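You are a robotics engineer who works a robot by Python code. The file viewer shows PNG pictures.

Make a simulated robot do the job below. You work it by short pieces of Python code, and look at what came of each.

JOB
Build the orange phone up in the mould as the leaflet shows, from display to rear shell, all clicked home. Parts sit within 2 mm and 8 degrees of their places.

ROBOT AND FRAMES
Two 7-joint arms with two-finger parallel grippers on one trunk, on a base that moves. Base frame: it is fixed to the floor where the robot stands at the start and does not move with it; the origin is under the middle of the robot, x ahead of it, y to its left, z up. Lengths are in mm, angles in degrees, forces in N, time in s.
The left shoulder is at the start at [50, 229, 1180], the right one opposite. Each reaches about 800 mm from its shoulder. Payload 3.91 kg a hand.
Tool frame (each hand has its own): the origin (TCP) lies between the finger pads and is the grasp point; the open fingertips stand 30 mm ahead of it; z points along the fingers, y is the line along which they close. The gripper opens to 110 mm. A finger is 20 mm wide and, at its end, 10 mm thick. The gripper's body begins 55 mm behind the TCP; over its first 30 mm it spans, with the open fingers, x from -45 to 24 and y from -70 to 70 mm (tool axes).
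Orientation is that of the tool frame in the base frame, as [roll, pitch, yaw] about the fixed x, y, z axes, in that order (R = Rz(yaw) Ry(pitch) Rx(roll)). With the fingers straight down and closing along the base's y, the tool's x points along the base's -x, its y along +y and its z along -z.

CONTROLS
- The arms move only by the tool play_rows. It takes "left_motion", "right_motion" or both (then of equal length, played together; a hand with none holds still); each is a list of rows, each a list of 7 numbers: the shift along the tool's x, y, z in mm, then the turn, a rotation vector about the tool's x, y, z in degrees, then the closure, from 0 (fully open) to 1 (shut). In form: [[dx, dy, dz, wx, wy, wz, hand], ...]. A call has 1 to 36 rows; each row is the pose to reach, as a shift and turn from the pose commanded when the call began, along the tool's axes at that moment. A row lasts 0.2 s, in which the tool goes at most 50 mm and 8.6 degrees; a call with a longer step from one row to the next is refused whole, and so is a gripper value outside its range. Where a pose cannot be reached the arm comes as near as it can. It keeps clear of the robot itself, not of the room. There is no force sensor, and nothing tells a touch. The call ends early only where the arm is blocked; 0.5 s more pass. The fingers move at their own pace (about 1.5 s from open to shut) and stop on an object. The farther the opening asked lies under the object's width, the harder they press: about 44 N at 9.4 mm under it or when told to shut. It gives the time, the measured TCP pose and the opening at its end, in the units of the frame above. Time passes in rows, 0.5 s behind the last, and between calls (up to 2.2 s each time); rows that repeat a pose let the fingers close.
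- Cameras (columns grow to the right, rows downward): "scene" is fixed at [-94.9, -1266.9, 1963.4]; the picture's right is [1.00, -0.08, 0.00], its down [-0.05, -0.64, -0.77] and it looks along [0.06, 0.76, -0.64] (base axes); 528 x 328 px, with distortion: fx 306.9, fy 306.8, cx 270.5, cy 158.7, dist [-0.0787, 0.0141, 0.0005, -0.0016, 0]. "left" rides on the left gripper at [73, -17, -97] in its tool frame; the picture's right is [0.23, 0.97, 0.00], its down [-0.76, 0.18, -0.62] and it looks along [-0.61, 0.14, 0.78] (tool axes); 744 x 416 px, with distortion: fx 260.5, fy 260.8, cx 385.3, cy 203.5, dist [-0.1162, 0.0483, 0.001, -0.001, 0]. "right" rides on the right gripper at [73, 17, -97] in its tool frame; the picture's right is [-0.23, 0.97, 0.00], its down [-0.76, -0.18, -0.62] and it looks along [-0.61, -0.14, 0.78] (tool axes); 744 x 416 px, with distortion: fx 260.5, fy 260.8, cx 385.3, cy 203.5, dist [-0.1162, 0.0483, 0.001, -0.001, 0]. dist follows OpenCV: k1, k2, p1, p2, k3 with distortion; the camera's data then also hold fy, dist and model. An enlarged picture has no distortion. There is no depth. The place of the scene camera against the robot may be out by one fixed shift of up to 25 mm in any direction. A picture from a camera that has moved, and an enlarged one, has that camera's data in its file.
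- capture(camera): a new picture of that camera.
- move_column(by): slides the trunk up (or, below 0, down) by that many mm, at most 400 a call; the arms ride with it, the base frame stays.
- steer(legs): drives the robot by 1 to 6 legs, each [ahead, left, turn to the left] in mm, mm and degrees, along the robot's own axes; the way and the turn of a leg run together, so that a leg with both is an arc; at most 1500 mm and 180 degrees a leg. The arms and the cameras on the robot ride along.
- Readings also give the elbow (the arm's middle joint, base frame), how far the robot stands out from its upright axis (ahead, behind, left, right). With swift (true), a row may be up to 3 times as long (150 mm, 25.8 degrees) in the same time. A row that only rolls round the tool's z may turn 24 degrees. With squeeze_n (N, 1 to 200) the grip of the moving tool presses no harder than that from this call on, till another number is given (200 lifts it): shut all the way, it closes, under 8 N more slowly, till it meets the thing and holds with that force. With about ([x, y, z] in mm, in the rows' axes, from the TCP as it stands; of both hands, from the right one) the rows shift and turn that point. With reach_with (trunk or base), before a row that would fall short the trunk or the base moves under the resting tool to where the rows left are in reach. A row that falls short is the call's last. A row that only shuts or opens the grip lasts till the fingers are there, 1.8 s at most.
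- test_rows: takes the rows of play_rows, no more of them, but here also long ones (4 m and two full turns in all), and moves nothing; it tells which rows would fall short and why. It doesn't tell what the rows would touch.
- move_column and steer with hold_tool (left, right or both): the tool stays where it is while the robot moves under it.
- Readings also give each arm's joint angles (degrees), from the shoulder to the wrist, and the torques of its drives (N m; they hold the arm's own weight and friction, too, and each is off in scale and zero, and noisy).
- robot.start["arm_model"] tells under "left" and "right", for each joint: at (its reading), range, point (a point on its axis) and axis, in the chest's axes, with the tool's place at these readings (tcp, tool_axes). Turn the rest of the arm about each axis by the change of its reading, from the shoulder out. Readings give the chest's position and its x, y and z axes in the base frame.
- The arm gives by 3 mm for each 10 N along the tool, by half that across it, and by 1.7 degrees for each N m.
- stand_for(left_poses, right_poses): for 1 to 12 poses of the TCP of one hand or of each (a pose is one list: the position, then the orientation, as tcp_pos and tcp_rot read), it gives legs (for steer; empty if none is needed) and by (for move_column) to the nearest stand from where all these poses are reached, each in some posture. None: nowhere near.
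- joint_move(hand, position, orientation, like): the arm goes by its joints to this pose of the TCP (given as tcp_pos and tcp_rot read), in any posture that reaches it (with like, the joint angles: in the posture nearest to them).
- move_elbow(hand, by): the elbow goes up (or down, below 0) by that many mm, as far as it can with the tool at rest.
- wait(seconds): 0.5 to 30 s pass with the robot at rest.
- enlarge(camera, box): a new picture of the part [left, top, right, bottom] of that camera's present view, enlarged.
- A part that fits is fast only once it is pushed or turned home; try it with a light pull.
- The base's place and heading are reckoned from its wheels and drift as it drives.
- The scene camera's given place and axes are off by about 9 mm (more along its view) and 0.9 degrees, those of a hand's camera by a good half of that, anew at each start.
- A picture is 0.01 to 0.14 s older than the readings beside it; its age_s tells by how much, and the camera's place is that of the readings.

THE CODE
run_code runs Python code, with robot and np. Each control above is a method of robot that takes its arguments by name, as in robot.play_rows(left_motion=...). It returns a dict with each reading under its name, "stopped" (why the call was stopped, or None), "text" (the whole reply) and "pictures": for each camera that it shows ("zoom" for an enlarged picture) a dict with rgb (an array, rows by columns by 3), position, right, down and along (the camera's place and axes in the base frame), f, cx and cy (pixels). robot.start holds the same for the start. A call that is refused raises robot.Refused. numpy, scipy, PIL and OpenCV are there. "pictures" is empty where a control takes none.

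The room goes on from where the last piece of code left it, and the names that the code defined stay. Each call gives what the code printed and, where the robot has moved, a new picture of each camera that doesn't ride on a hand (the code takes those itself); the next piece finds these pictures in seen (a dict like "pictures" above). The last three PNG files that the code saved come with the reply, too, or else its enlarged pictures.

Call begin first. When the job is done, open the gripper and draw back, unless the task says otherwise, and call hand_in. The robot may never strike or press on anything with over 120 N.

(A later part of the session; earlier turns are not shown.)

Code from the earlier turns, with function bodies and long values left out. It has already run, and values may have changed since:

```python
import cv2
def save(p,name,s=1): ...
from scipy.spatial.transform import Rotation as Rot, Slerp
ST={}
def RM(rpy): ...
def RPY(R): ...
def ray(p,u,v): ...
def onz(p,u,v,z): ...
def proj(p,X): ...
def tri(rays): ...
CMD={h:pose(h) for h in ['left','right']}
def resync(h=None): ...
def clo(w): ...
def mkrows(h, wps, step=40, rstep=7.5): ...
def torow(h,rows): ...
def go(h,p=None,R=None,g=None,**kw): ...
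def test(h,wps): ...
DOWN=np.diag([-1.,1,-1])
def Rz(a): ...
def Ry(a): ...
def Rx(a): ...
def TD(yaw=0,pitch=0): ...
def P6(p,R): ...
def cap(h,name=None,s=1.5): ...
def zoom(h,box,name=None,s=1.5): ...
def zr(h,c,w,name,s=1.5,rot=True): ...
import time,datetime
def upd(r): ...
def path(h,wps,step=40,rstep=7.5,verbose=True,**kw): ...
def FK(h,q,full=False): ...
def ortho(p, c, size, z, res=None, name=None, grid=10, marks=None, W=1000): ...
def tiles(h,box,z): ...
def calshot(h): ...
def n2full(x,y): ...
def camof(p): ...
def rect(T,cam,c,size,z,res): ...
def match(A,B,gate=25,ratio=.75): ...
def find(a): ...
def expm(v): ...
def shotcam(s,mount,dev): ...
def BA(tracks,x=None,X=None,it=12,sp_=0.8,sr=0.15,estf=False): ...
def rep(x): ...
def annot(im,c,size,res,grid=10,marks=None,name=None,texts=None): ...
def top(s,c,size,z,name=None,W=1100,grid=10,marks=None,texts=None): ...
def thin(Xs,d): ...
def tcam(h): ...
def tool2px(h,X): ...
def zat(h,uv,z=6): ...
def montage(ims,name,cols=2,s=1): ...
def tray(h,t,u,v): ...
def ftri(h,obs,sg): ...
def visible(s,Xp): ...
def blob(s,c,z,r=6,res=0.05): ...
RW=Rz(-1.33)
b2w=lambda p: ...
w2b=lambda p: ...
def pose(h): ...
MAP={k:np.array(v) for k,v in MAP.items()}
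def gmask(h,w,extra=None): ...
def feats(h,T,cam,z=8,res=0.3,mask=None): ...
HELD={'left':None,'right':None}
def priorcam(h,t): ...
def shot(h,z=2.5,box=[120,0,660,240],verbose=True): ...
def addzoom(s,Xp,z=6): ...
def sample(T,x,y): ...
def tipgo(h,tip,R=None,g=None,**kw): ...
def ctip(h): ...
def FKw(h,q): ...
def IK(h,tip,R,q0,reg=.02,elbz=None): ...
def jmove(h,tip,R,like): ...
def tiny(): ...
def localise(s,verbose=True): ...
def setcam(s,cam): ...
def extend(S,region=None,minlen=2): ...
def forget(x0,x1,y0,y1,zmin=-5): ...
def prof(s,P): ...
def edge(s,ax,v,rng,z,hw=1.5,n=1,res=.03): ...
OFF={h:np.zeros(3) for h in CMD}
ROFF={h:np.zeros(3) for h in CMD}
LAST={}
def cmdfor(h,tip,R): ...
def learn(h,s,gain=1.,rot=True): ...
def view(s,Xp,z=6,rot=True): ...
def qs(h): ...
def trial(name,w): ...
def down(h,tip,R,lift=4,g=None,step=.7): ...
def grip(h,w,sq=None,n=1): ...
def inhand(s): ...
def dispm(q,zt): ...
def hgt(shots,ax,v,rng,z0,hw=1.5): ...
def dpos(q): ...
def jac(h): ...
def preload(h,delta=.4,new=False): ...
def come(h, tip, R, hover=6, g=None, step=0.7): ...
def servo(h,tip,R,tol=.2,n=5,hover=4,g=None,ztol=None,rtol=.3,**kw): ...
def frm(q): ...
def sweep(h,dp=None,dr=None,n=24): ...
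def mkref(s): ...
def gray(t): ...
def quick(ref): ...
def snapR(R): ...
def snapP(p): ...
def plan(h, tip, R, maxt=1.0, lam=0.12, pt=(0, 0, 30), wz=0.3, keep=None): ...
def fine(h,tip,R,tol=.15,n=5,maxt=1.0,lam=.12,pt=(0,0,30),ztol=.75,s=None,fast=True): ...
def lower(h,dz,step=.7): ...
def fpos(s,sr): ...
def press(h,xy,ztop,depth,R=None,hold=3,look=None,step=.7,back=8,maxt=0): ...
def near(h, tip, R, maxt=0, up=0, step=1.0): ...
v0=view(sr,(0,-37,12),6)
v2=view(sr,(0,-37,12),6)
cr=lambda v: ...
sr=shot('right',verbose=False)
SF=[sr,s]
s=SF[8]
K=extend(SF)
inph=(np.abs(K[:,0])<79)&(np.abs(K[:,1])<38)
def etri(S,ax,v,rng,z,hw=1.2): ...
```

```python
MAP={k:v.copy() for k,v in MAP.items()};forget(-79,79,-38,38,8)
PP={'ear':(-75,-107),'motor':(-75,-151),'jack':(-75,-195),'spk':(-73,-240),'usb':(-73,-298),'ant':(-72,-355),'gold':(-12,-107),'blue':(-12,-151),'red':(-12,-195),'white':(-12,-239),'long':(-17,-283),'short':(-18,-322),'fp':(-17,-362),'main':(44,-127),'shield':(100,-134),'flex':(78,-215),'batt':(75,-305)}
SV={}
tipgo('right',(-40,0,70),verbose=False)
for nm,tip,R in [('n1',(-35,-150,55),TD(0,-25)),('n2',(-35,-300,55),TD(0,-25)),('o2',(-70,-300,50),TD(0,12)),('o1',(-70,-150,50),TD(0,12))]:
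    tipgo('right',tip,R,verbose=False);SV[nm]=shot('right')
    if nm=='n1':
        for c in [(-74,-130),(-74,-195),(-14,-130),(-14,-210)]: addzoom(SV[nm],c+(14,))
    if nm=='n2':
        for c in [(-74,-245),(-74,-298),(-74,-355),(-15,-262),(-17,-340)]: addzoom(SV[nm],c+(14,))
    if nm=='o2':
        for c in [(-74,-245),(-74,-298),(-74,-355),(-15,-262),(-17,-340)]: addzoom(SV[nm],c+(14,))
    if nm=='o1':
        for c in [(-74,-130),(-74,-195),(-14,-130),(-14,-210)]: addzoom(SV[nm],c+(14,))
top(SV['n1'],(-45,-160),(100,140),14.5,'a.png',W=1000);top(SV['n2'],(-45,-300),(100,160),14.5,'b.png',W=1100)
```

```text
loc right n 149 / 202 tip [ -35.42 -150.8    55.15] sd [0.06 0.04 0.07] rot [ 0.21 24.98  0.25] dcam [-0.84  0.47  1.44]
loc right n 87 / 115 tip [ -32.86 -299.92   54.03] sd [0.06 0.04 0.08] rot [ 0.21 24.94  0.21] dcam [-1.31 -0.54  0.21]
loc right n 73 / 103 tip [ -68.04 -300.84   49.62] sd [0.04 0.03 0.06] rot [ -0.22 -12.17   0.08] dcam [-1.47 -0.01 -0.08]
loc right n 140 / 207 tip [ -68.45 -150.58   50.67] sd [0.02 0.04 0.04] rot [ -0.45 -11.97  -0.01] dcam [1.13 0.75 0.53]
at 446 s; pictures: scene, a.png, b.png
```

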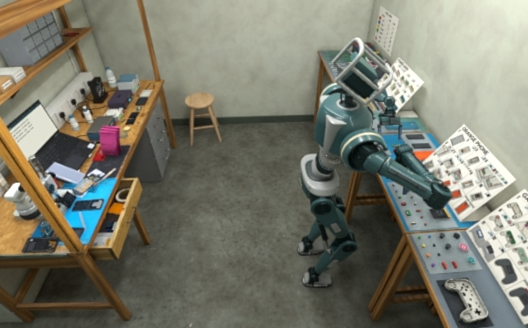

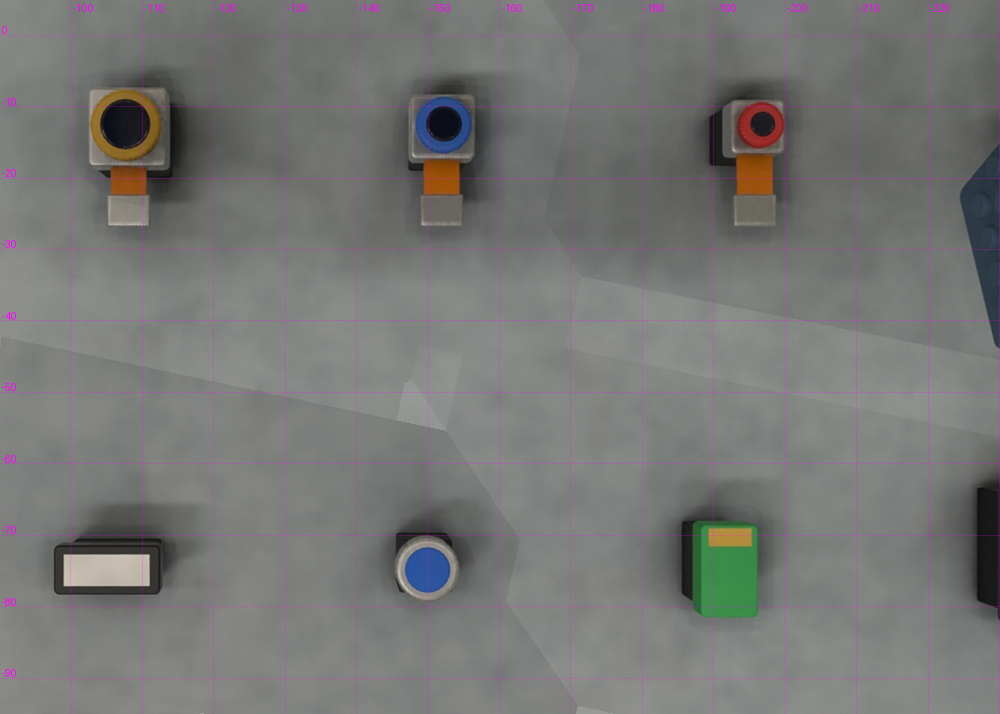

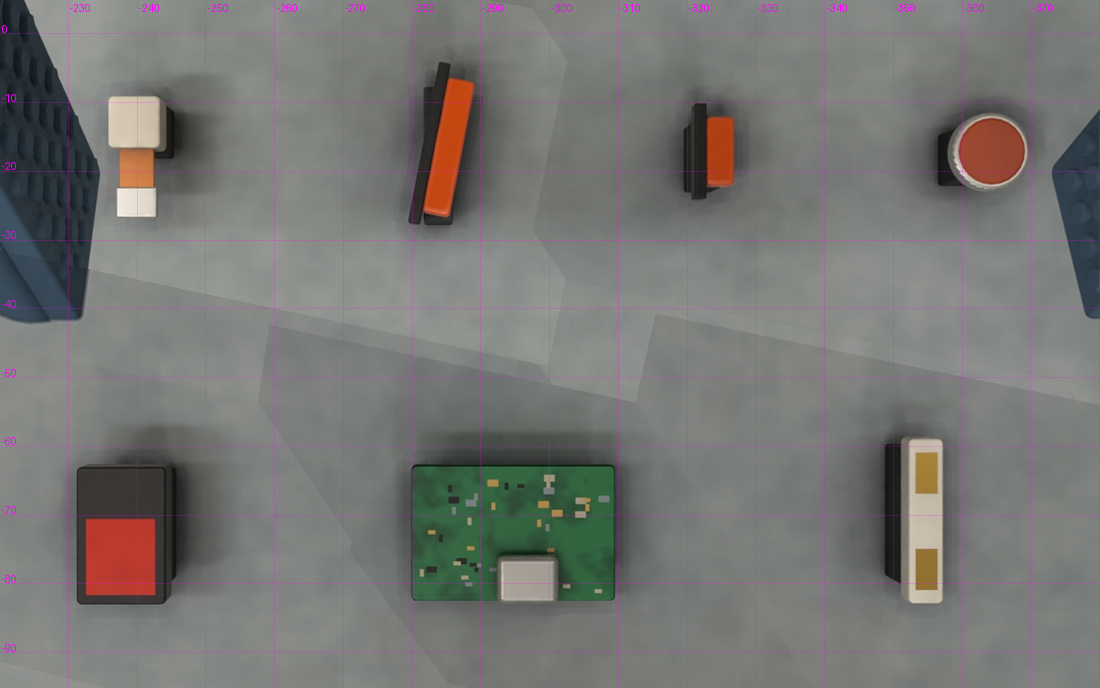

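```python
def sweepz(A,B,c,size,zr=(11,18),step=.1):
    zs=np.arange(zr[0],zr[1],step);sc=[]
    for z in zs:
        a=rect(A['tiles'],A['cam'],c,size,z,.1)[0].astype(float);b=rect(B['tiles'],B['cam'],c,size,z,.1)[0].astype(float)
        a-=a.mean((0,1));b-=b.mean((0,1));sc.append((a*b).sum()/np.sqrt((a*a).sum()*(b*b).sum()+1e-9))
    k=int(np.argmax(sc));return round(zs[k],2),round(sc[k],2)
for nm,pr,c,size in [('ear','1',(-75,-105),(5.5,11)),('motor','1',(-75,-150),(7.5,4)),('jack','1',(-71.5,-192.2),(4.6,5)),('spk','2',(-71,-237.5),(10,9)),('usb board','2',(-69,-295),(10,24)),('usb conn','2',(-80,-297),(7,5)),('ant','2',(-71,-355),(20,2.5)),('gold lens','1',(-12.5,-107.7),(8,4)),('gold plug','1',(-22.5,-108.2),(4,4)),('blue lens','1',(-12.5,-152.2),(6.5,3)),('red lens','1',(-12.5,-197),(5,2)),('white','2',(-10,-239.5),(4,5)),('white plug','2',(-22.5,-239.8),(4,4)),('short','2',(-12,-325),(3,2.5)),('fp','2',(-13,-364.3),(5,3))]:
    print(nm,sweepz(SV['n'+pr],SV['o'+pr],c,size))
def crop(s,Xp,w=190,hh=150,sc=2):
    Pc=(np.array(Xp,float)-s['cam'][0])@s['cam'][1];n=Pc[:2]/Pc[2]
    # upright virtual camera aimed at the point
    zc=np.array(Xp,float)-s['cam'][0];D=np.linalg.norm(zc);zc/=D;xc=np.cross(zc,[0,0,1]);xc/=np.linalg.norm(xc);yc=np.cross(zc,xc)
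    u,v=np.meshgrid((np.arange(w*sc)-w*sc/2)/sc/1500,(np.arange(hh*sc)-hh*sc/2)/sc/1500)
    d=(u[...,None]*xc+v[...,None]*yc+zc)@s['cam'][1]
    return sample(s['tiles'],d[...,0]/d[...,2],d[...,1]/d[...,2])[0]
tipgo('right',(-70,-250,80),TD(0,12),verbose=False)
tipgo('right',(-105,-330,50),TD(45,40),verbose=False);SV['s2']=shot('right')
L2=[(-73,-238,13),(-73,-295,13),(-17,-284,13),(-13,-240,13)]
for c in L2: addzoom(SV['s2'],c)
montage([crop(SV['s2'],c,300,170,2) for c in L2],'a.png',2)
```

```text
ear (np.float64(14.4), np.float64(0.99))
motor (np.float64(14.1), np.float64(0.95))
jack (np.float64(15.6), np.float64(0.98))
spk (np.float64(15.5), np.float64(1.0))
usb board (np.float64(12.9), np.float64(0.99))
usb conn (np.float64(14.3), np.float64(0.78))
ant (np.float64(14.5), np.float64(0.99))
gold lens (np.float64(17.2), np.float64(0.97))
gold plug (np.float64(14.1), np.float64(0.94))
blue lens (np.float64(17.2), np.float64(0.96))
red lens (np.float64(17.2), np.float64(0.95))
white (np.float64(15.6), np.float64(0.99))
white plug (np.float64(14.2), np.float64(0.76))
short (np.float64(13.6), np.float64(0.83))
fp (np.float64(13.2), np.float64(0.67))
EXTRA {'right hand out of reach, approached as far as the arm can': 'row 1 (row 1: joint 4 at its end (1 is at the shoulder); short by 3.0 mm and 1.0 degrees)'}
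STOPPED None
[ -78.25 -261.24  104.9 ]
Traceback (most recent call last):
  File "code62", line 18, in <module>
    tipgo('right',(-105,-330,50),TD(45,40),verbose=False);SV['s2']=shot('right')
    ~~~~~^^^^^^^^^^^^^^^^^^^^^^^^^^^^^^^^^^^^^^^^^^^^^^^^
  File "code25", line 84, in tipgo
    return go(h,np.array(tip,float)-R@[0,0,30],R,g,**kw)
  File "code4", line 34, in go
    def go(h,p=None,R=None,g=None,**kw): return path(h,[(p,R,g)],**kw)
                                                ~~~~^^^^^^^^^^^^^^^^^^
  File "code14", line 19, in path
    print('STOPPED',r['stopped']); resync(h); print(pose(h)[0]); raise RuntimeError('stopped')
                                                                 ^^^^^^^^^^^^^^^^^^^^^^^^^^^^^
RuntimeError: stopped
at 448 s; pictures: scene
```

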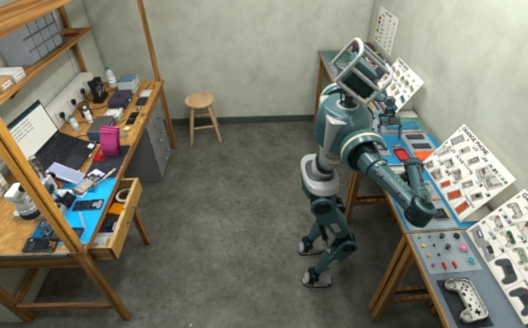

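```python
tipgo('right',(-45,-300,80),TD(45,5),verbose=False)
tipgo('right',(-45,-370,50),TD(90,30),verbose=False);SV['s2']=shot('right')
L2=[(-73,-238,13),(-73,-295,13),(-72,-355,13),(-17,-284,13),(-17,-323,13),(-17,-363,13)]
for c in L2: addzoom(SV['s2'],c)
montage([crop(SV['s2'],c,240,150,2) for c in L2],'a.png',3)
tipgo('right',(-45,-240,50),TD(90,30),verbose=False);SV['s1']=shot('right')
L1=[(-75,-105,13),(-75,-150,13),(-75,-192,13),(-15,-108,13),(-15,-196,13),(-15,-240,13)]
for c in L1: addzoom(SV['s1'],c)
montage([crop(SV['s1'],c,240,150,2) for c in L1],'b.png',3)
```

```text
loc right n 42 / 80 tip [ -45.47 -367.84   51.44] sd [0.06 0.13 0.11] rot [ -0.23 -30.29  90.21] dcam [ 0.47  0.53 -0.36]
loc right n 65 / 90 tip [ -45.69 -238.71   51.39] sd [0.02 0.03 0.05] rot [ -0.09 -29.98  90.11] dcam [ 1.29 -0.66 -1.58]
at 453 s; pictures: scene, a.png, b.png
```

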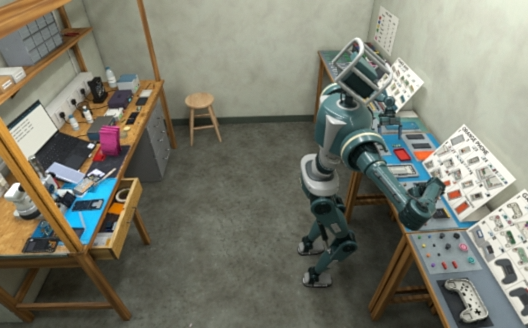

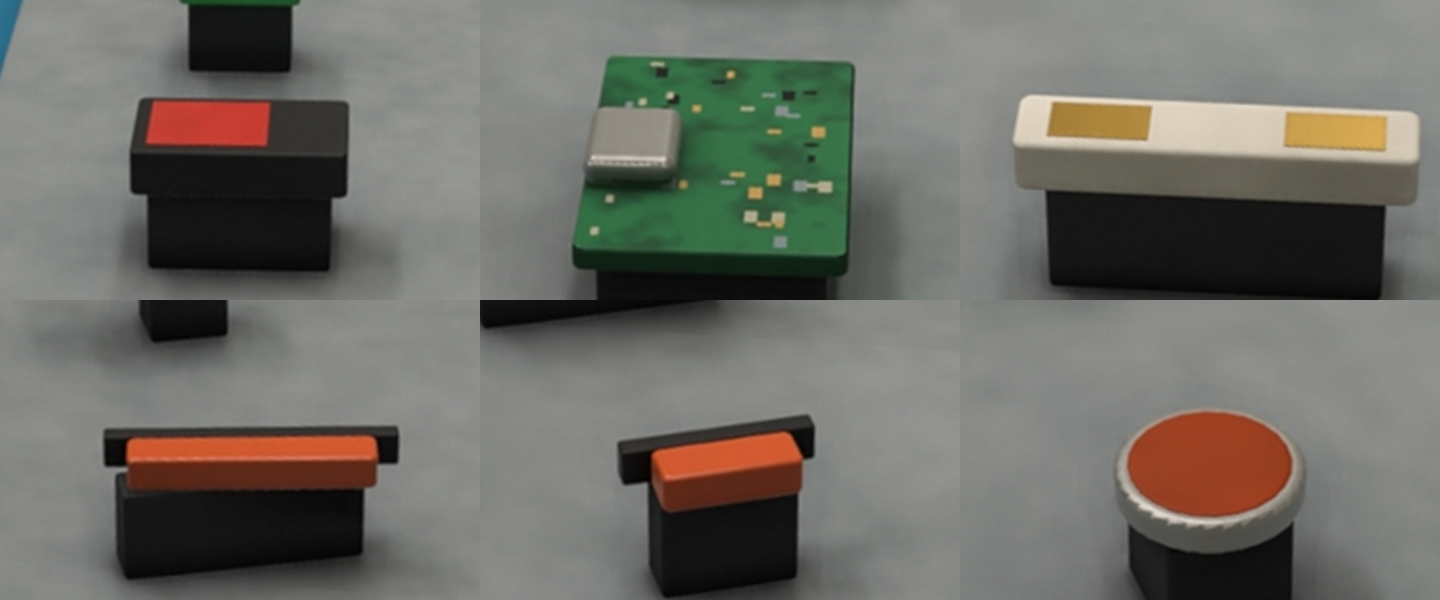

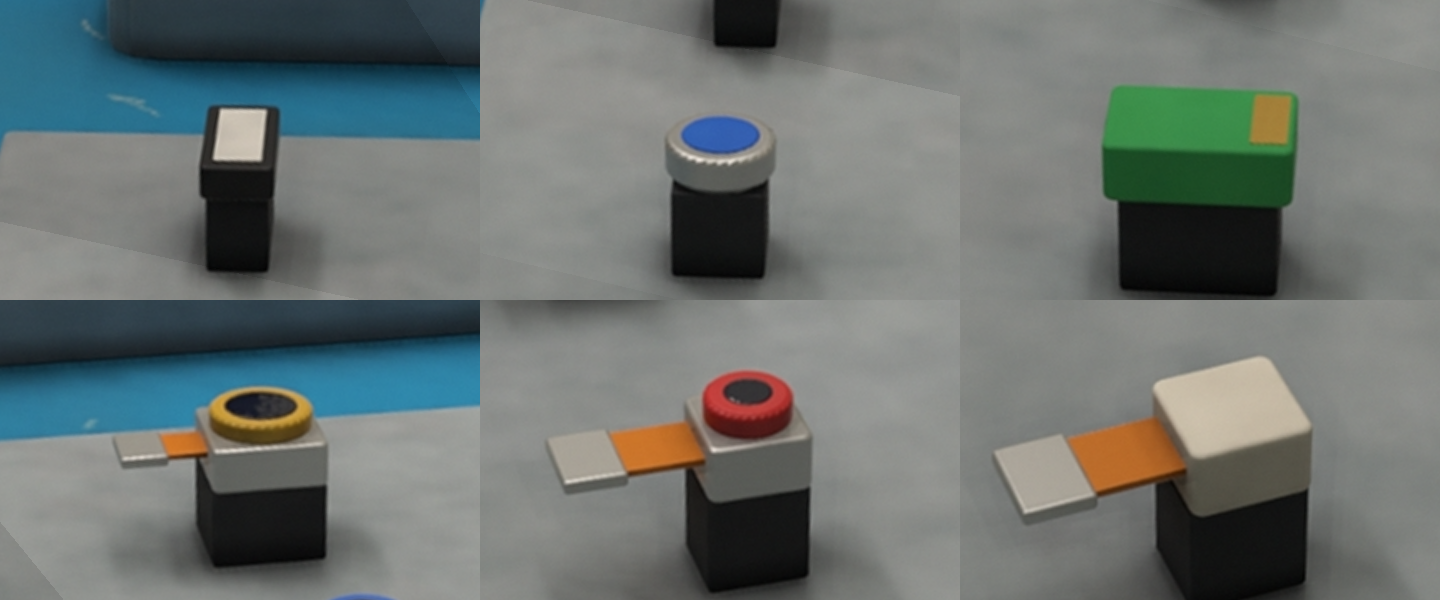

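```python
h='right'
tipgo(h,(-45,-270,70),TD(45,5),verbose=False)
tipgo(h,(-72,-295,40),TD(),clo(38),verbose=False)
path(h,[(snapP(CMD[h][0]),snapR(CMD[h][1]),None)]*3,verbose=False)
s=shot(h);ref=mkref(s)
def phase(h,ref,n=11,dp=.2,dr=.1):
    for k in range(n):
        p,R=CMD[h];e=RPY(RW@R)+dr
        path(h,[(p+RW.T@np.full(3,dp),RW.T@RM(e),None)]*3,verbose=False);q=quick(ref)
        print(w2b(CMD[h][0]),w2b(q['tool'][0]),(RPY(RW@CMD[h][1])+90)%180-90,(RPY(RW@q['tool'][1])+90)%180-90)
phase(h,ref);phase(h,ref,dp=-.2,dr=-.1);tiny()
```

```text
loc right n 61 / 81 tip [ -71.4  -292.92   39.76] sd [0.04 0.03 0.07] rot [-0.16  0.09  0.18] dcam [-0.26 -0.4   0.21]
[ 616.2 -401.8  920.2] [ 616.35 -399.63  920.38] [ 0.1  0.1 -1.4] [ 0.19 -0.08 -1.17]
[ 616.4 -401.6  920.4] [ 616.35 -399.65  920.37] [ 0.2  0.2 -1.3] [ 0.2  -0.1  -1.17]
[ 616.6 -401.4  920.6] [ 616.33 -399.69  921.41] [ 0.3  0.3 -1.2] [ 0.15 -0.08 -1.12]
[ 616.8 -401.2  920.8] [ 617.23 -398.63  921.46] [ 0.4  0.4 -1.1] [ 0.49  0.3  -1.13]
[ 617. -401.  921.] [ 617.2  -398.51  921.49] [ 0.5  0.5 -1. ] [ 0.51  0.07 -1.14]
[ 617.2 -400.8  921.2] [ 616.79 -398.6   922.61] [ 0.6  0.6 -0.9] [ 0.58  0.5  -0.79]
[ 617.4 -400.6  921.4] [ 616.99 -398.5   922.84] [ 0.7  0.7 -0.8] [ 0.56  0.56 -0.84]
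[ 617.6 -400.4  921.6] [ 618.04 -398.59  922.9 ] [ 0.8  0.8 -0.7] [ 0.51  0.47 -0.88]
[ 617.8 -400.2  921.8] [ 617.99 -398.32  922.95] [ 0.9  0.9 -0.6] [ 1.07  0.53 -0.32]
[ 618. -400.  922.] [ 617.9  -397.23  922.99] [ 1.   1.  -0.5] [ 1.13  1.03 -0.31]
[ 618.2 -399.8  922.2] [ 618.44 -397.86  923.73] [ 1.1  1.1 -0.4] [ 1.09  1.06 -0.34]
[ 618. -400.  922.] [ 618.52 -398.    923.34] [ 1.   1.  -0.5] [ 1.1   0.94 -0.33]
[ 617.8 -400.2  921.8] [ 618.47 -397.94  923.34] [ 0.9  0.9 -0.6] [ 1.12  1.01 -0.33]
[ 617.6 -400.4  921.6] [ 618.5  -397.94  922.75] [ 0.8  0.8 -0.7] [ 1.06  0.69 -0.63]
[ 617.4 -400.6  921.4] [ 617.66 -397.79  921.8 ] [ 0.7  0.7 -0.8] [ 1.09  0.63 -0.63]
[ 617.2 -400.8  921.2] [ 617.57 -397.92  921.87] [ 0.6  0.6 -0.9] [ 0.74  0.38 -0.64]
[ 617. -401.  921.] [ 617.85 -398.06  921.94] [ 0.5  0.5 -1. ] [ 0.71  0.24 -0.62]
[ 616.8 -401.2  920.8] [ 617.62 -399.1   920.89] [ 0.4  0.4 -1.1] [ 0.71  0.43 -1.14]
[ 616.6 -401.4  920.6] [ 616.57 -398.9   920.84] [ 0.3  0.3 -1.2] [ 0.74  0.42 -1.11]
[ 616.4 -401.6  920.4] [ 616.55 -400.13  920.88] [ 0.2  0.2 -1.3] [ 0.15  0.01 -1.15]
[ 616.2 -401.8  920.2] [ 616.5  -400.1   920.87] [ 0.1  0.1 -1.4] [ 0.16 -0.05 -1.11]
[ 616. -402.  920.] [ 615.54 -399.81  920.94] [ 0.   0.  -1.5] [ 0.2  -0.08 -1.12]
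at 473 s; pictures: scene, a.png
```

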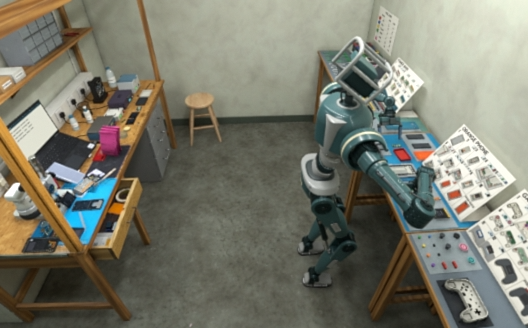

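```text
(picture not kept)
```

```python
def vis(s,Xp):
    Pc=(np.array(Xp,float)-s['cam'][0])@s['cam'][1];u,v=n2full(Pc[0]/Pc[2],Pc[1]/Pc[2])
    return 0<u<743 and 0<v<415 and s['mask'][int(v),int(u)]>0
def pocket(S,x0,x1,y0,y1,z=15.0,show=True):
    out=[]
    for ax,v,sg,rng in [('x',x0,-1,(y0,y1)),('x',x1,1,(y0,y1)),('y',y0,-1,(x0,x1)),('y',y1,1,(x0,x1))]:
        m=(rng[0]+rng[1])/2;hw=(rng[1]-rng[0])*.3;i=0 if ax=='x' else 1;es=[]
        for q in S:
            o=q['cam'][0];P=(v,m,z) if i==0 else (m,v,z);k=(o[i]-v)*sg/(o[2]-z)
            if abs(k)>.6 or abs(o[1-i]-m)/(o[2]-z)>.8 or not vis(q,P): continue
            if k>-.02: e=edge(q,ax,v,(m-hw,m+hw),z,hw=.7)
            elif k>-.12: e=edge(q,ax,v,(m-hw,m+hw),13.35,hw=.7)
            else: continue
            if not np.isnan(e): es.append(e)
        out.append(es)
    v=[np.median(e) if e else np.nan for e in out]
    if show: print('  ',out)
    return dict(c=np.array([(v[0]+v[1])/2,(v[2]+v[3])/2]),size=np.array([v[1]-v[0],v[3]-v[2]]),e=np.array(v))
PK0={'spk':(-72.3,-51.8,18.2,31.7),'usb':(-72.3,-51.8,-13.6,16.8),'motor':(-60.9,-51.3,-23.6,-14),'jack':(-73.3,-59.8,-32.6,-24),'ant':(-46,-21.5,-34.2,-28.6),'batt':(-49.4,34,-27.7,30.9),'main':(35.6,61.8,-28.7,27.9),'gold':(63.4,74.7,18.8,30.2),'blue':(64.3,73.7,7.3,16.9),'red':(64.9,73.2,-2.4,5.7),'white':(64.9,73.2,-13,-4.8),'ear':(66.4,73.9,-32,-16.6)}
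PK={}
for k,b in PK0.items(): PK[k]=pocket(SF,*b);print(k,PK[k])
tiny()
```

```text
[[-72.48, -72.48], [-51.74, -51.72, -51.68], [18.23, 18.23, 18.22], [31.99, 31.86]]
spk {'c': array([-62.1 ,  25.08]), 'size': array([20.76, 13.69]), 'e': array([-72.48, -51.72,  18.23,  31.92])}
   [[-71.75, -72.47], [-51.74, -51.72, -51.7], [-13.76, -13.74, -13.87], [17.0, 16.43]]
usb {'c': array([-61.91,   1.48]), 'size': array([20.39, 30.48]), 'e': array([-72.11, -51.72, -13.76,  16.71])}
   [[-60.94, -60.95, -60.84], [-51.25, -51.23, -51.2], [-23.74, -23.73, -23.84], [-13.73, -13.62, -13.91, -13.44]]
motor {'c': array([-56.08, -18.71]), 'size': array([ 9.71, 10.06]), 'e': array([-60.94, -51.23, -23.74, -13.68])}
   [[-72.74, -73.45], [-59.78, -59.72, -59.7], [-32.73, -32.74, -32.84], [-24.05, -24.03, -24.02]]
jack {'c': array([-66.41, -28.39]), 'size': array([13.38,  8.71]), 'e': array([-73.09, -59.72, -32.74, -24.03])}
   [[-45.93, -45.96, -46.15, -45.9], [-21.27, -21.3, -21.21], [-34.46, -34.43, -34.53], [-28.75, -28.68, -28.75]]
ant {'c': array([-33.61, -31.61]), 'size': array([24.68,  5.71]), 'e': array([-45.95, -21.27, -34.46, -28.75])}
   [[-49.4, -49.43, -49.32, -49.35], [34.15, 34.21], [-27.74, -27.74, -27.81], [30.96, 30.84]]
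batt {'c': array([-7.6 ,  1.58]), 'size': array([83.56, 58.64]), 'e': array([-49.38,  34.18, -27.74,  30.9 ])}
   [[35.51, 35.5, 35.48], [62.25], [-28.68, -28.77], [27.96, 27.9]]
main {'c': array([48.88, -0.4 ]), 'size': array([26.75, 56.66]), 'e': array([ 35.5 ,  62.25, -28.73,  27.93])}
   [[63.54, 63.55, 63.54, 63.62], [75.22], [18.79, 18.71, 18.74], [30.45, 30.4]]
gold {'c': array([69.38, 24.58]), 'size': array([11.67, 11.68]), 'e': array([63.55, 75.22, 18.74, 30.42])}
   [[64.54, 64.55, 64.52, 64.63], [74.2], [7.28, 7.22, 7.29], [16.93, 16.93]]
blue {'c': array([69.37, 12.11]), 'size': array([9.66, 9.65]), 'e': array([64.55, 74.2 ,  7.28, 16.93])}
   [[65.3, 65.26, 65.25, 65.36], [73.47], [-2.47, -2.5, -2.41], [5.69, 5.68, 5.75]]
red {'c': array([69.38,  1.61]), 'size': array([8.19, 8.16]), 'e': array([65.28, 73.47, -2.47,  5.69])}
   [[65.3, 65.3, 65.26, 65.39], [73.46], [-12.95, -12.99], [-4.77, -4.84, -4.75]]
white {'c': array([69.38, -8.87]), 'size': array([8.16, 8.2 ]), 'e': array([ 65.3 ,  73.46, -12.97,  -4.77])}
   [[66.54, 66.51, 66.59], [74.22], [-32.28], [-16.48, -16.59, -16.49]]
ear {'c': array([ 70.38, -24.38]), 'size': array([ 7.68, 15.79]), 'e': array([ 66.54,  74.22, -32.28, -16.49])}
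at 473 s; pictures: a.png
```

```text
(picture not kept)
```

```python
NOM={'spk':(-62.5,25.5,20,13),'usb':(-62.5,2,20,30),'motor':(-56.5,-18.5,9,9),'jack':(-67,-28,13,8),'ant':(-34,-31.2,24,5),'batt':(-8,2,83,58),'main':(48.5,0,26,56),'gold':(69,25,11,11),'blue':(69,12.5,9,9),'red':(69,2,7.5,7.5),'white':(69,-8.5,7.5,7.5),'ear':(70,-24,7,15)}
FO=np.array([.38,-.4])
def adjust(h,tip,R,tolxy=.6,zr=(-.5,.5),n=4,s=None,maxt=0,lam=.3):
    tip=np.array(tip,float)
    for k in range(n):
        if s is None or k>0:
            p,Rk,e,tl=plan(h,tip+[0,0,(zr[0]+zr[1])/2],R,maxt,lam)
            path(h,[(p,Rk,None,1.),(p,Rk,None),(p,Rk,None)],verbose=False);s=shot(h,verbose=False)
        learn(h,s);e=s['tip']-tip
        print(' adj',s['tip'],'err',e,'rot',Rot.from_matrix(s['tool'][1]@R.T).as_rotvec(degrees=True),'n',s['n'],'sd %.2f'%s['sd'].max(),'w',s['w'])
        if np.all(np.abs(e[:2])<=tolxy) and zr[0]<=e[2]<=zr[1]: break
    LAST[h]=s;return s
def approach(h,xy,ztip,R,w,zr=(-.5,.5),tolxy=.6,zh=21):
    if abs(ST[h+'_grip_width']-w)>1: grip(h,w,20)
    near(h,(xy[0],xy[1],zh),R);s=shot(h,verbose=False);learn(h,s);print(' hover',s['tip'],s['n'])
    near(h,(xy[0],xy[1],ztip+(zr[0]+zr[1])/2+.3),R);s=shot(h,verbose=False)
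    return adjust(h,(xy[0],xy[1],ztip),R,tolxy,zr,s=s)
def tipview(s,z=6,off=(0,0,0)):
    return view(s,s['tip']+off,z)
s=shot('right');learn('right',s)
s=approach('right',(-72.7,-294.7),11.2,TD(),38)
montage([tipview(s,4)],'a.png',1)
```

```text
loc right n 59 / 83 tip [ -72.18 -293.23   40.59] sd [0.05 0.03 0.09] rot [-0.14 -0.01  0.24] dcam [-0.44  1.29  0.03]
 hover [ -72.38 -294.37   20.06] 54
 adj [ -73.62 -294.35   11.61] err [-0.92  0.35  0.41] rot [-0.1  -0.04  0.28] n 45 sd 0.07 w 37.5
 adj [ -71.89 -294.65   11.65] err [0.81 0.05 0.45] rot [-0.15 -0.08 -0.58] n 46 sd 0.10 w 37.5
 adj [ -73.16 -294.51   11.73] err [-0.46  0.19  0.53] rot [-0.15 -0.08 -0.12] n 50 sd 0.06 w 37.5
 adj [ -72.11 -294.75   10.56] err [ 0.59 -0.05 -0.64] rot [-0.11 -0.11 -0.16] n 46 sd 0.10 w 37.5
at 479 s; pictures: scene, a.png
```

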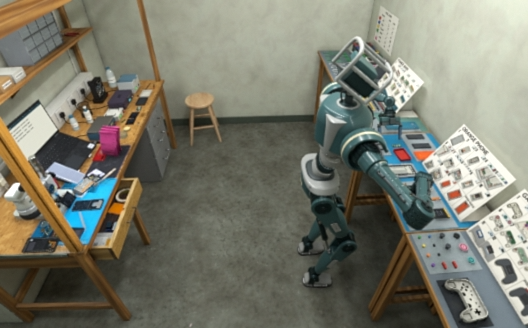

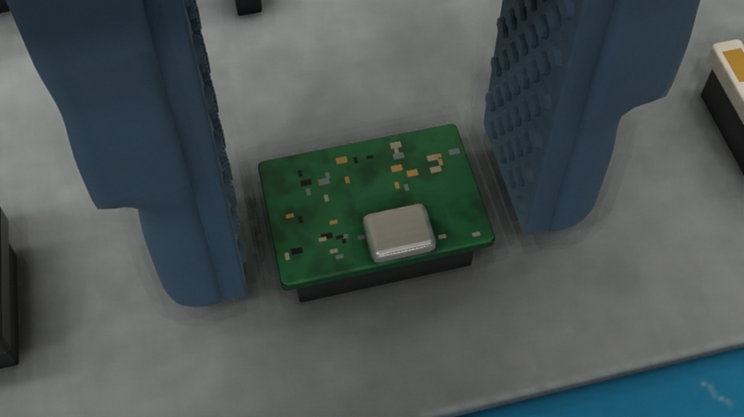

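```python
def take(h,ztop,box,sq=12,fg=None,lift=14):
    grip(h,0,sq,3)
    hx,hy=box;HELD[h]=((-hx-3,hx+3),(-hy-3,hy+3),(24,33))
    if fg is not None: forget(fg[0]-hx-12,fg[0]+hx+12,fg[1]-hy-8,fg[1]+hy+8,9)
    sg=shot(h,verbose=False);tipview(sg);zt=ztop-sg['tip'][2]
    lower(h,-4,1.);lower(h,-lift+4,4)
    s=shot(h,verbose=False);tipview(s);print(' grasp tip',sg['tip'],sg['rot'],'zt',round(zt,2),'w',sg['w'],s['w'])
    return sg,s,zt
def hedges(q,zt,hx,hy,cx=0):
    q=inhand(q);r=(-.55*hy,.55*hy) 
    print(' hand far',edge(q,'x',cx+hx,r,zt,n=2),'near',edge(q,'x',cx-hx,r,zt,n=3,hw=2),'y',[edge(q,'y',v,(cx-hx*.8,cx-hx*.2),zt,n=2,hw=1) for v in(-hy,hy)])
sg,s,zt=take('right',12.9,(10,15),fg=(-72.7,-294.7))
for q in (sg,s): hedges(q,zt,10,15,-.6)
montage([top(inhand(q),(0,0),(30,40),zt,W=640,grid=5) for q in (sg,s)],'a.png')
```

```text
grip right 29.4
 grasp tip [ -72.11 -294.76   10.46] [-0.13 -0.09 -0.11] zt 2.44 w 29.4 29.4
 hand far [(8.94, 190), (10.17, 34)] near [(-10.96, 120), (-9.78, 232), (-9.41, 127)] y [[(-14.83, -190), (-14.58, 48)], [(14.51, 134), (15.24, 118)]]
 hand far [(8.92, 299), (10.16, 24)] near [(-11.7, 122), (-10.51, 125), (-9.78, 183)] y [[(-15.21, -52), (-14.78, -120)], [(14.52, 102), (15.03, 159)]]
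at 483 s; pictures: scene, a.png
```

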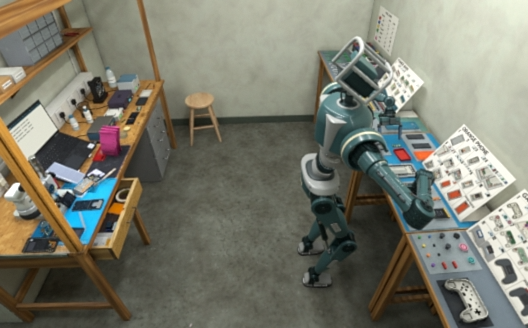

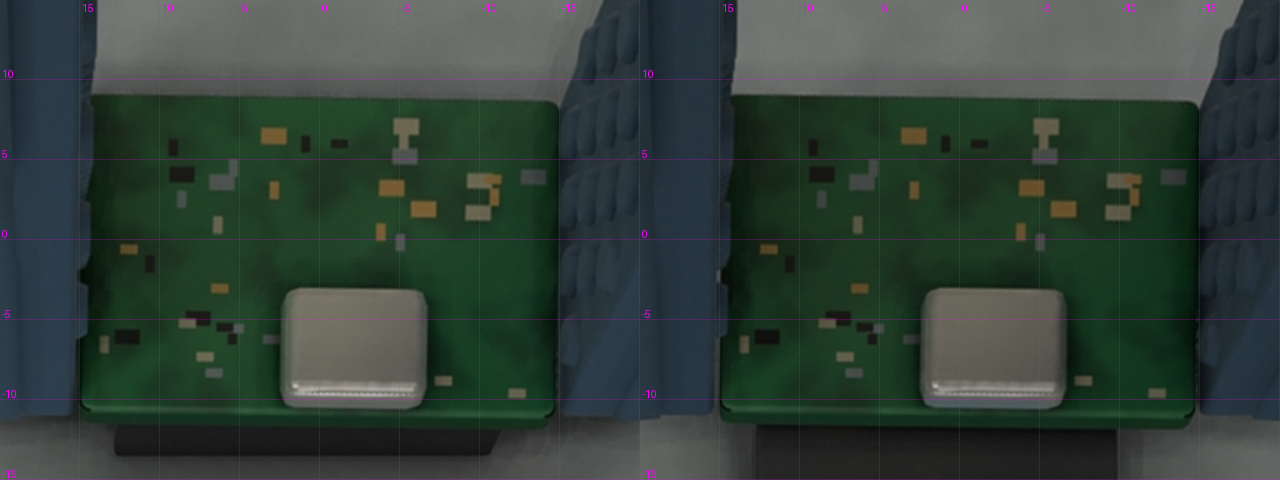

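```python
def hpt(x,y,z): return DOWN@np.array([x,y,z],float)+[0,0,30]
def carry(h,xy,R,z=45):
    p,Rk,e,tl=plan(h,(xy[0],xy[1],z),R,0);p0=CMD[h][0]
    path(h,[(np.r_[p0[:2],max(p0[2],p[2])],None,None,10),(np.r_[p[:2],max(p0[2],p[2])],Rk,None,25),(p,None,None,10),(None,None,None)],verbose=False)
def fine(h,tgt,R,pt,tol=.15,zr=(-.5,.5),n=8,maxt=1.0,lam=.1,s=None,zmin=None):
    tgt=np.array(tgt,float);aim=tgt+[0,0,(zr[0]+zr[1])/2];hist=[]
    for k in range(n):
        if s is None or k>0:
            p,Rk,e,tl=plan(h,aim,R,maxt,lam,pt)
            if abs(Rot.from_matrix(Rk@CMD[h][1].T).as_rotvec(degrees=True)[2])<.7 and k>0 and abs(er[2])<.45:
                # keep the yaw step
                e1=RPY(RW@Rk);e1[2]=RPY(RW@CMD[h][1])[2];Rk=RW.T@RM(e1)
            path(h,[(p,Rk,None,1.),(p,Rk,None),(p,Rk,None)],verbose=False)
            s=shot(h,verbose=False)
        learn(h,s,1. if k<2 else .7)
        e=s['tool'][0]+s['tool'][1]@np.array(pt,float)-tgt;er=Rot.from_matrix(s['tool'][1]@R.T).as_rotvec(degrees=True)
        print(' fine tip',s['tip'],'err',e,'rot',er,'n',s['n'],'sd %.2f'%s['sd'].max(),'cmd',w2b(CMD[h][0]),'off',s['tip']-ctip(h));LAST[h]=s
        if s['n']<8 or s['sd'].max()>.4: print('poor fix');break
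        if np.all(np.abs(e[:2])<tol) and zr[0]<=e[2]<=zr[1] and abs(er[2])<.6: break
    return s
tipgo('left',(-40,140,55),TD(-90,30),0,verbose=False)
h='right';pt=hpt(-.85,.05,.44);Rp=TD(.75)
tg=np.r_[np.array(NOM['usb'][:2])+FO,15.3]
carry(h,tg[:2]+[.85,0],Rp)
near(h,(tg[0]+.85,tg[1],22),Rp);s=shot(h);learn(h,s)
s=fine(h,tg+[0,0,.3],Rp,pt,zr=(0,1.1))
tipview(s);hedges(s,zt,10,15,-.6)
montage([tipview(s,5)],'a.png',1)
```

```text
loc right n 31 / 51 tip [-62.47   1.46  21.13] sd [0.02 0.03 0.04] rot [ 0.07 -0.02  0.84] dcam [-0.25 -0.74 -0.47]
 fine tip [-61.03   1.6   16.61] err [0.24 0.04 1.44] rot [ 0.1  -0.49  0.1 ] n 28 sd 0.04 cmd [ 634. -107.  896.] off [-0.88  1.55  1.  ]
 fine tip [-60.96   1.58  15.58] err [0.31 0.02 0.42] rot [ 0.09 -0.02  0.11] n 25 sd 0.05 cmd [ 634. -107.  895.] off [-0.55  1.53  0.98]
 fine tip [-61.02   1.55  15.59] err [ 0.25 -0.01  0.43] rot [0.13 0.54 0.09] n 23 sd 0.05 cmd [ 634. -107.  895.] off [-0.35  1.51  0.99]
 fine tip [-62.     1.58  15.36] err [-0.74  0.02  0.19] rot [ 0.03 -1.01  0.07] n 24 sd 0.05 cmd [ 633. -107.  895.] off [-1.11  1.55  0.76]
 fine tip [-60.55   2.5   15.26] err [0.72 0.94 0.1 ] rot [ 0.07 -0.17  0.06] n 27 sd 0.05 cmd [ 634. -107.  895.] off [-0.14  2.45  0.66]
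 fine tip [-61.65   1.24  15.55] err [-0.37 -0.32  0.41] rot [0.52 1.11 0.04] n 26 sd 0.04 cmd [ 634. -108.  895.] off [-0.73  1.94  0.95]
 fine tip [-61.08   1.29  15.5 ] err [ 0.19 -0.26  0.35] rot [-1.01  0.7   0.1 ] n 22 sd 0.05 cmd [ 634. -107.  895.] off [-0.42  1.77  0.89]
 fine tip [-61.79   2.07  15.43] err [-0.52  0.52  0.26] rot [-0.51 -0.65  0.04] n 22 sd 0.05 cmd [ 633. -107.  895.] off [-0.91  2.3   0.83]
 hand far [(8.86, -138), (10.43, 264)] near [(-10.51, 215), (-9.79, 158), (-9.35, 169)] y [[(-14.85, -198), (-14.61, 62)], [(14.51, 133), (15.3, 95)]]
at 496 s; pictures: scene, a.png
```

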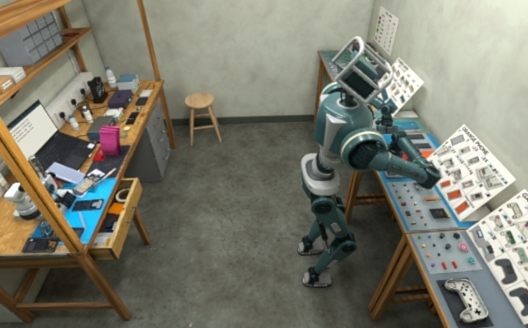

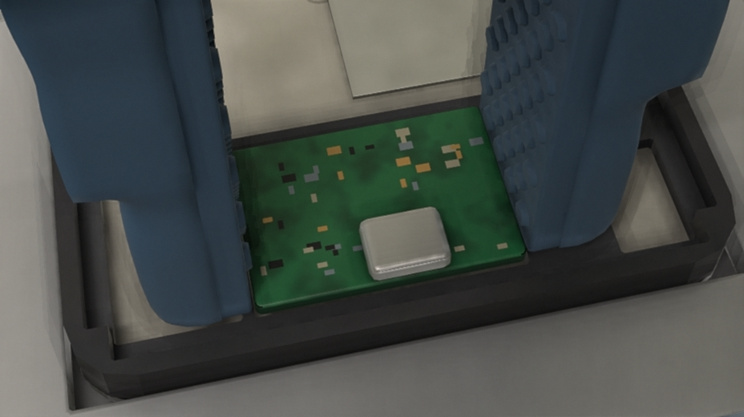

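```python
rng=np.random.default_rng(1)
def hunt(h,tgt,R,pt,tol=.18,zr=(-.5,.5),n=30,s=None,kick=1.2,up=2.5,rtol=.7,quiet=False):
    tgt=np.array(tgt,float);pt=np.array(pt,float);aim=tgt+[0,0,(zr[0]+zr[1])/2];tol=np.broadcast_to(tol,2)
    if s is None: s=shot(h,verbose=False)
    ref=mkref(s);learn(h,s,.6);q=s;log=[];k=0
    while True:
        e=q['tool'][0]+q['tool'][1]@pt-tgt;er=Rot.from_matrix(q['tool'][1]@R.T).as_rotvec(degrees=True);log.append('(%.2f %.2f %.2f)'%tuple(e))
        good=np.all(np.abs(e[:2])<tol) and zr[0]<=e[2]<=zr[1] and np.abs(er).max()<rtol
        if good and 'tiles' not in q:
            q=shot(h,verbose=False);ref=mkref(q);log.append('full');tol=tol+.02;continue
        if good or k>=n: break
        k+=1
        Rc=expm(-ROFF[h])@R;t=aim-R@(pt-[0,0,30])-OFF[h]
        ea=e-[0,0,(zr[0]+zr[1])/2];st=np.round(RW@ea);rs=ea-RW.T@st
        if np.all(np.abs(rs[:2])<tol) and np.abs(er).max()<rtol and np.any(st!=0) and log[-2:-1]!=['step']:
            p=CMD[h][0]-RW.T@st*.85;path(h,[(p,None,None,1.),(p,None,None),(p,None,None)],verbose=False);log.append('step')
        else:
            Rk=expm(np.radians(rng.choice([-1,1],3)*[kick,kick,kick*.5]))@Rc;d=np.r_[rng.uniform(-.7,.7,2),up]
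            p=t-Rc@[0,0,30]
            path(h,[(CMD[h][0]+[0,0,1.5],None,None),(t+d-Rk@[0,0,30],Rk,None),(None,None,None),(p+[0,0,1.5],Rc,None),(p,Rc,None,.8),(None,None,None),(None,None,None)],verbose=False)
        q=quick(ref);learn(h,q,max(.25,1/(k+1)))
    if 'tiles' not in q: q=shot(h,verbose=False)
    e=q['tool'][0]+q['tool'][1]@pt-tgt
    if not quiet: print(' '.join(log))
    print(' hunt',k,'tip',q['tip'],'err',e,'rot',er,'n',q['n'],'sd %.2f'%q['sd'].max(),'w',q['w'],'GOOD' if good else 'NOT GOOD');LAST[h]=q;q['good']=good
    return q
OFF['right']=np.array([-.66,1.8,.87])
t0=time.time()
s=hunt('right',tg+[0,0,.3],Rp,pt,zr=(0,1.2),s=s);print(time.time()-t0)
def framecheck(s,L):
    # L: (axis, nominal, range, z)
    o=[]
    for ax,v,r,z in L:
        v0=v+FO[0 if ax=='x' else 1];o.append('%s %.2f: %s'%(ax,v0,edge(s,ax,v0,r,z,hw=.8,n=2)))
    print(' frame',' | '.join(o))
tipview(s);hedges(s,zt,10,15,-.6)
framecheck(s,[('x',-49.8,(-8,8),15),('y',-27.35,(-44,-36),15),('y',-32.35,(-72,-68),15),('x',-72.85,(22,30),15)])
montage([tipview(s,6)],'a.png',1)
```

```text
(-0.52 0.52 0.26) (0.58 -0.71 0.47) (0.44 0.34 0.93) (0.15 -0.48 1.24) (0.47 0.16 0.75) (0.60 -0.31 0.53) (-0.25 0.45 0.10) (0.64 -0.34 0.72) (-0.34 0.46 0.03) (-0.38 0.07 0.14) (-0.26 -0.24 0.59) (0.69 0.74 0.19) (-0.33 0.46 1.08) (0.23 0.11 0.39) (-0.09 -0.17 1.06) full (-0.15 -0.11 1.18)
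 hunt 14 tip [-61.42   1.45  16.34] err [-0.15 -0.11  1.18] rot [-0.06  0.06 -0.06] n 22 sd 0.05 w 29.4 GOOD
56.115238189697266
 hand far [(8.86, -150), (9.61, 297)] near [(-11.67, -240), (-10.51, 218), (-9.78, 179)] y [[(-14.85, -219), (-14.61, 59)], [(14.5, 136), (14.98, 109)]]
 frame x -49.42: [(-50.15, -147), (-49.39, 354)] | y -27.75: [(-27.69, -8), (-27.45, -12)] | y -32.75: [(-33.02, 32), (-32.5, -34)] | x -72.47: [(-72.45, 434), (-72.06, 33)]
at 520 s; pictures: scene, a.png
```

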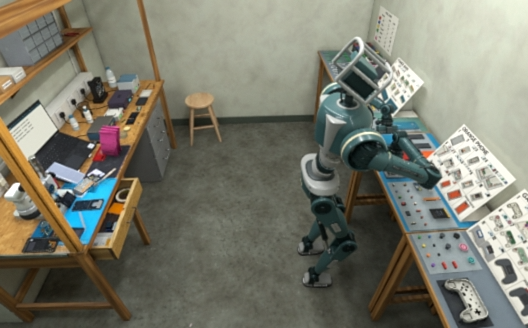

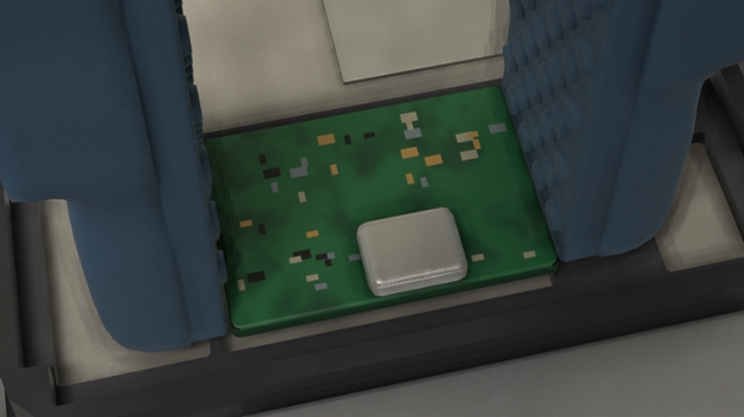

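```python
def perr(q,pt,tgt): return q['tool'][0]+q['tool'][1]@pt-np.array(tgt)
ref=mkref(s);lower('right',1);q=quick(ref);e=perr(q,pt,tg);print(q['tip'],e)
def release(h,w,up=10,sq=None):
    path(h,[(None,None,clo(w))],verbose=False);upd(robot.wait(seconds=.5));HELD[h]=None
    s=shot(h,verbose=False);v=tipview(s);print(' released tip',s['tip'],'w',s['w']);return s,v
if np.abs(e[:2]).max()<.25:
    s,v=release('right',34);montage([v],'a.png',1)
else: tiny()
```

```text
[-62.54   1.61  15.35] [-1.27  0.05  0.49]
at 521 s; pictures: scene, a.png
```

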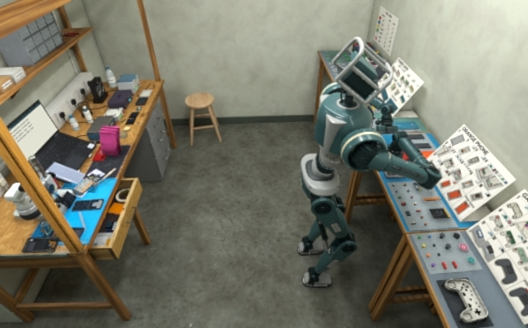

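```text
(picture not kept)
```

```python
s=hunt('right',tg+[0,0,.3],Rp,pt,tol=.2,zr=(-.2,.9))
if s['good']:
    s,v=release('right',34);montage([v],'a.png',1)
else: tiny()
```

```text
(-1.21 0.07 0.16) (0.41 0.06 0.22) (0.27 -0.23 0.08) (0.22 -0.30 0.11) (0.23 -0.51 0.12) (0.32 0.36 0.16) (0.13 0.31 0.19) (-0.19 0.35 1.10) (0.55 -0.19 0.64) (0.36 -0.76 0.09) (0.10 0.23 0.34) (0.15 -0.80 0.41) step (0.13 0.30 0.38) (-0.03 0.10 0.68) full (-0.07 0.08 0.65)
 hunt 13 tip [-61.33   1.64  15.81] err [-0.07  0.08  0.65] rot [-0.03 -0.23 -0.1 ] n 30 sd 0.04 w 29.4 GOOD
 released tip [-61.34   1.62  15.78] w 34.3
at 543 s; pictures: scene, a.png
```

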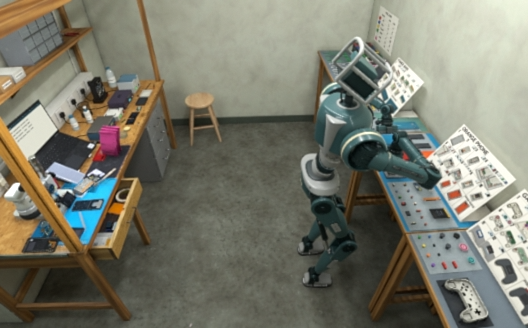

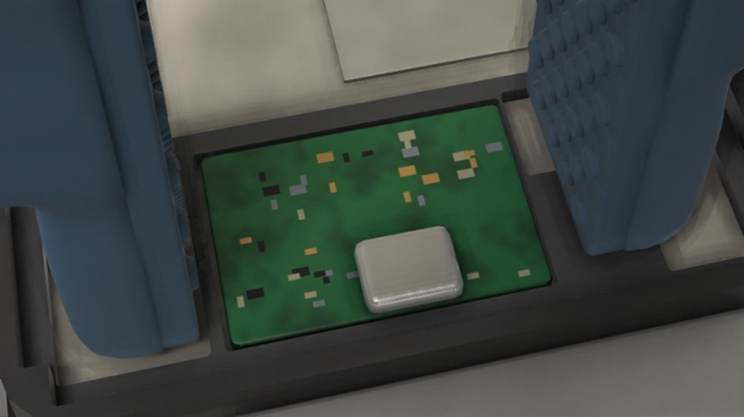

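```python
def shift(A,B,c,size,z,res=.04):
    # how far the patch lies in B from where it lies in A (mm, x,y) and turn
    a=cv2.cvtColor(rect(A['tiles'],A['cam'],c,size,z,res)[0],cv2.COLOR_RGB2GRAY).astype('float32');b=cv2.cvtColor(rect(B['tiles'],B['cam'],c,size,z,res)[0],cv2.COLOR_RGB2GRAY).astype('float32')
    Wm=np.eye(2,3,dtype='float32')
    try:
        for gs in (21,5): cc,Wm=cv2.findTransformECC(a,b,Wm,cv2.MOTION_EUCLIDEAN,(3,100,1e-6),None,gs)
    except cv2.error: return None
    m=np.array([a.shape[1]/2,a.shape[0]/2]);d=Wm[:,:2]@m+Wm[:,2]-m
    return np.round([-d[1]*res,-d[0]*res,-np.degrees(np.arctan2(Wm[1,0],Wm[0,0])),cc],2)
lower('right',-8,2)
A=shot('right',verbose=False);view(A,(-62,2,15));Al=shot('left');v0=view(Al,(-62,2,15))
grip('right',0,20,2)
press('right',(-62,1.6),16.8,5,look=True)
grip('right',34)
B=shot('right',verbose=False);view(B,(-62,2,15));Bl=shot('left',verbose=False);v1=view(Bl,(-62,2,15))
print('board',shift(A,B,(-58,2),(10,26),15.25),'frame',shift(A,B,(-47,2),(8,20),14))
print('left: board',shift(Al,Bl,(-59,0),(12,20),15.25),'frame',shift(Al,Bl,(-47,2),(8,20),14))
for q in (A,B): print(edge(q,'x',-52.2,(-8,10),15.25,n=3,hw=1.2),edge(q,'y',16.5,(-68,-56),15.25,n=3,hw=1.2),edge(q,'y',-13.3,(-68,-56),15.25,n=3,hw=1.2))
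montage([v0,v1],'a.png')
```

```text
loc left n 10 / 24 tip [-39.95 138.48  55.96] sd [0.09 0.09 0.14] rot [  0.19 -30.02 -89.83] dcam [ 0.62 -0.69  0.37]
 grip right 0.0
 pressed: read err [-1.45  2.27  5.6 ] tq [7.24, -1.19, 2.81, 0.4, -0.16, 0.68, -0.05]
 tip [-62.71   1.94  17.2 ] give [-0.29  0.22  5.6 ]
 grip right 34.2
board [0.14 0.62 0.02 0.99] frame [0.08 0.44 0.25 0.99]
left: board [-13.11   2.17 -81.35   0.68] frame [-0.07  0.46  0.2   0.99]
[(-52.7, -267), (-52.44, 33), (-52.1, 250)] [(16.56, -152), (16.79, 136), (17.51, -31)] [(-13.65, -68), (-13.33, -137), (-12.91, 146)]
[(-52.85, 19), (-52.55, -281), (-52.0, 268)] [(16.19, -32), (17.18, -126), (17.41, 99)] [(-13.21, -72), (-12.88, -169), (-12.3, 138)]
at 554 s; pictures: scene, a.png
```

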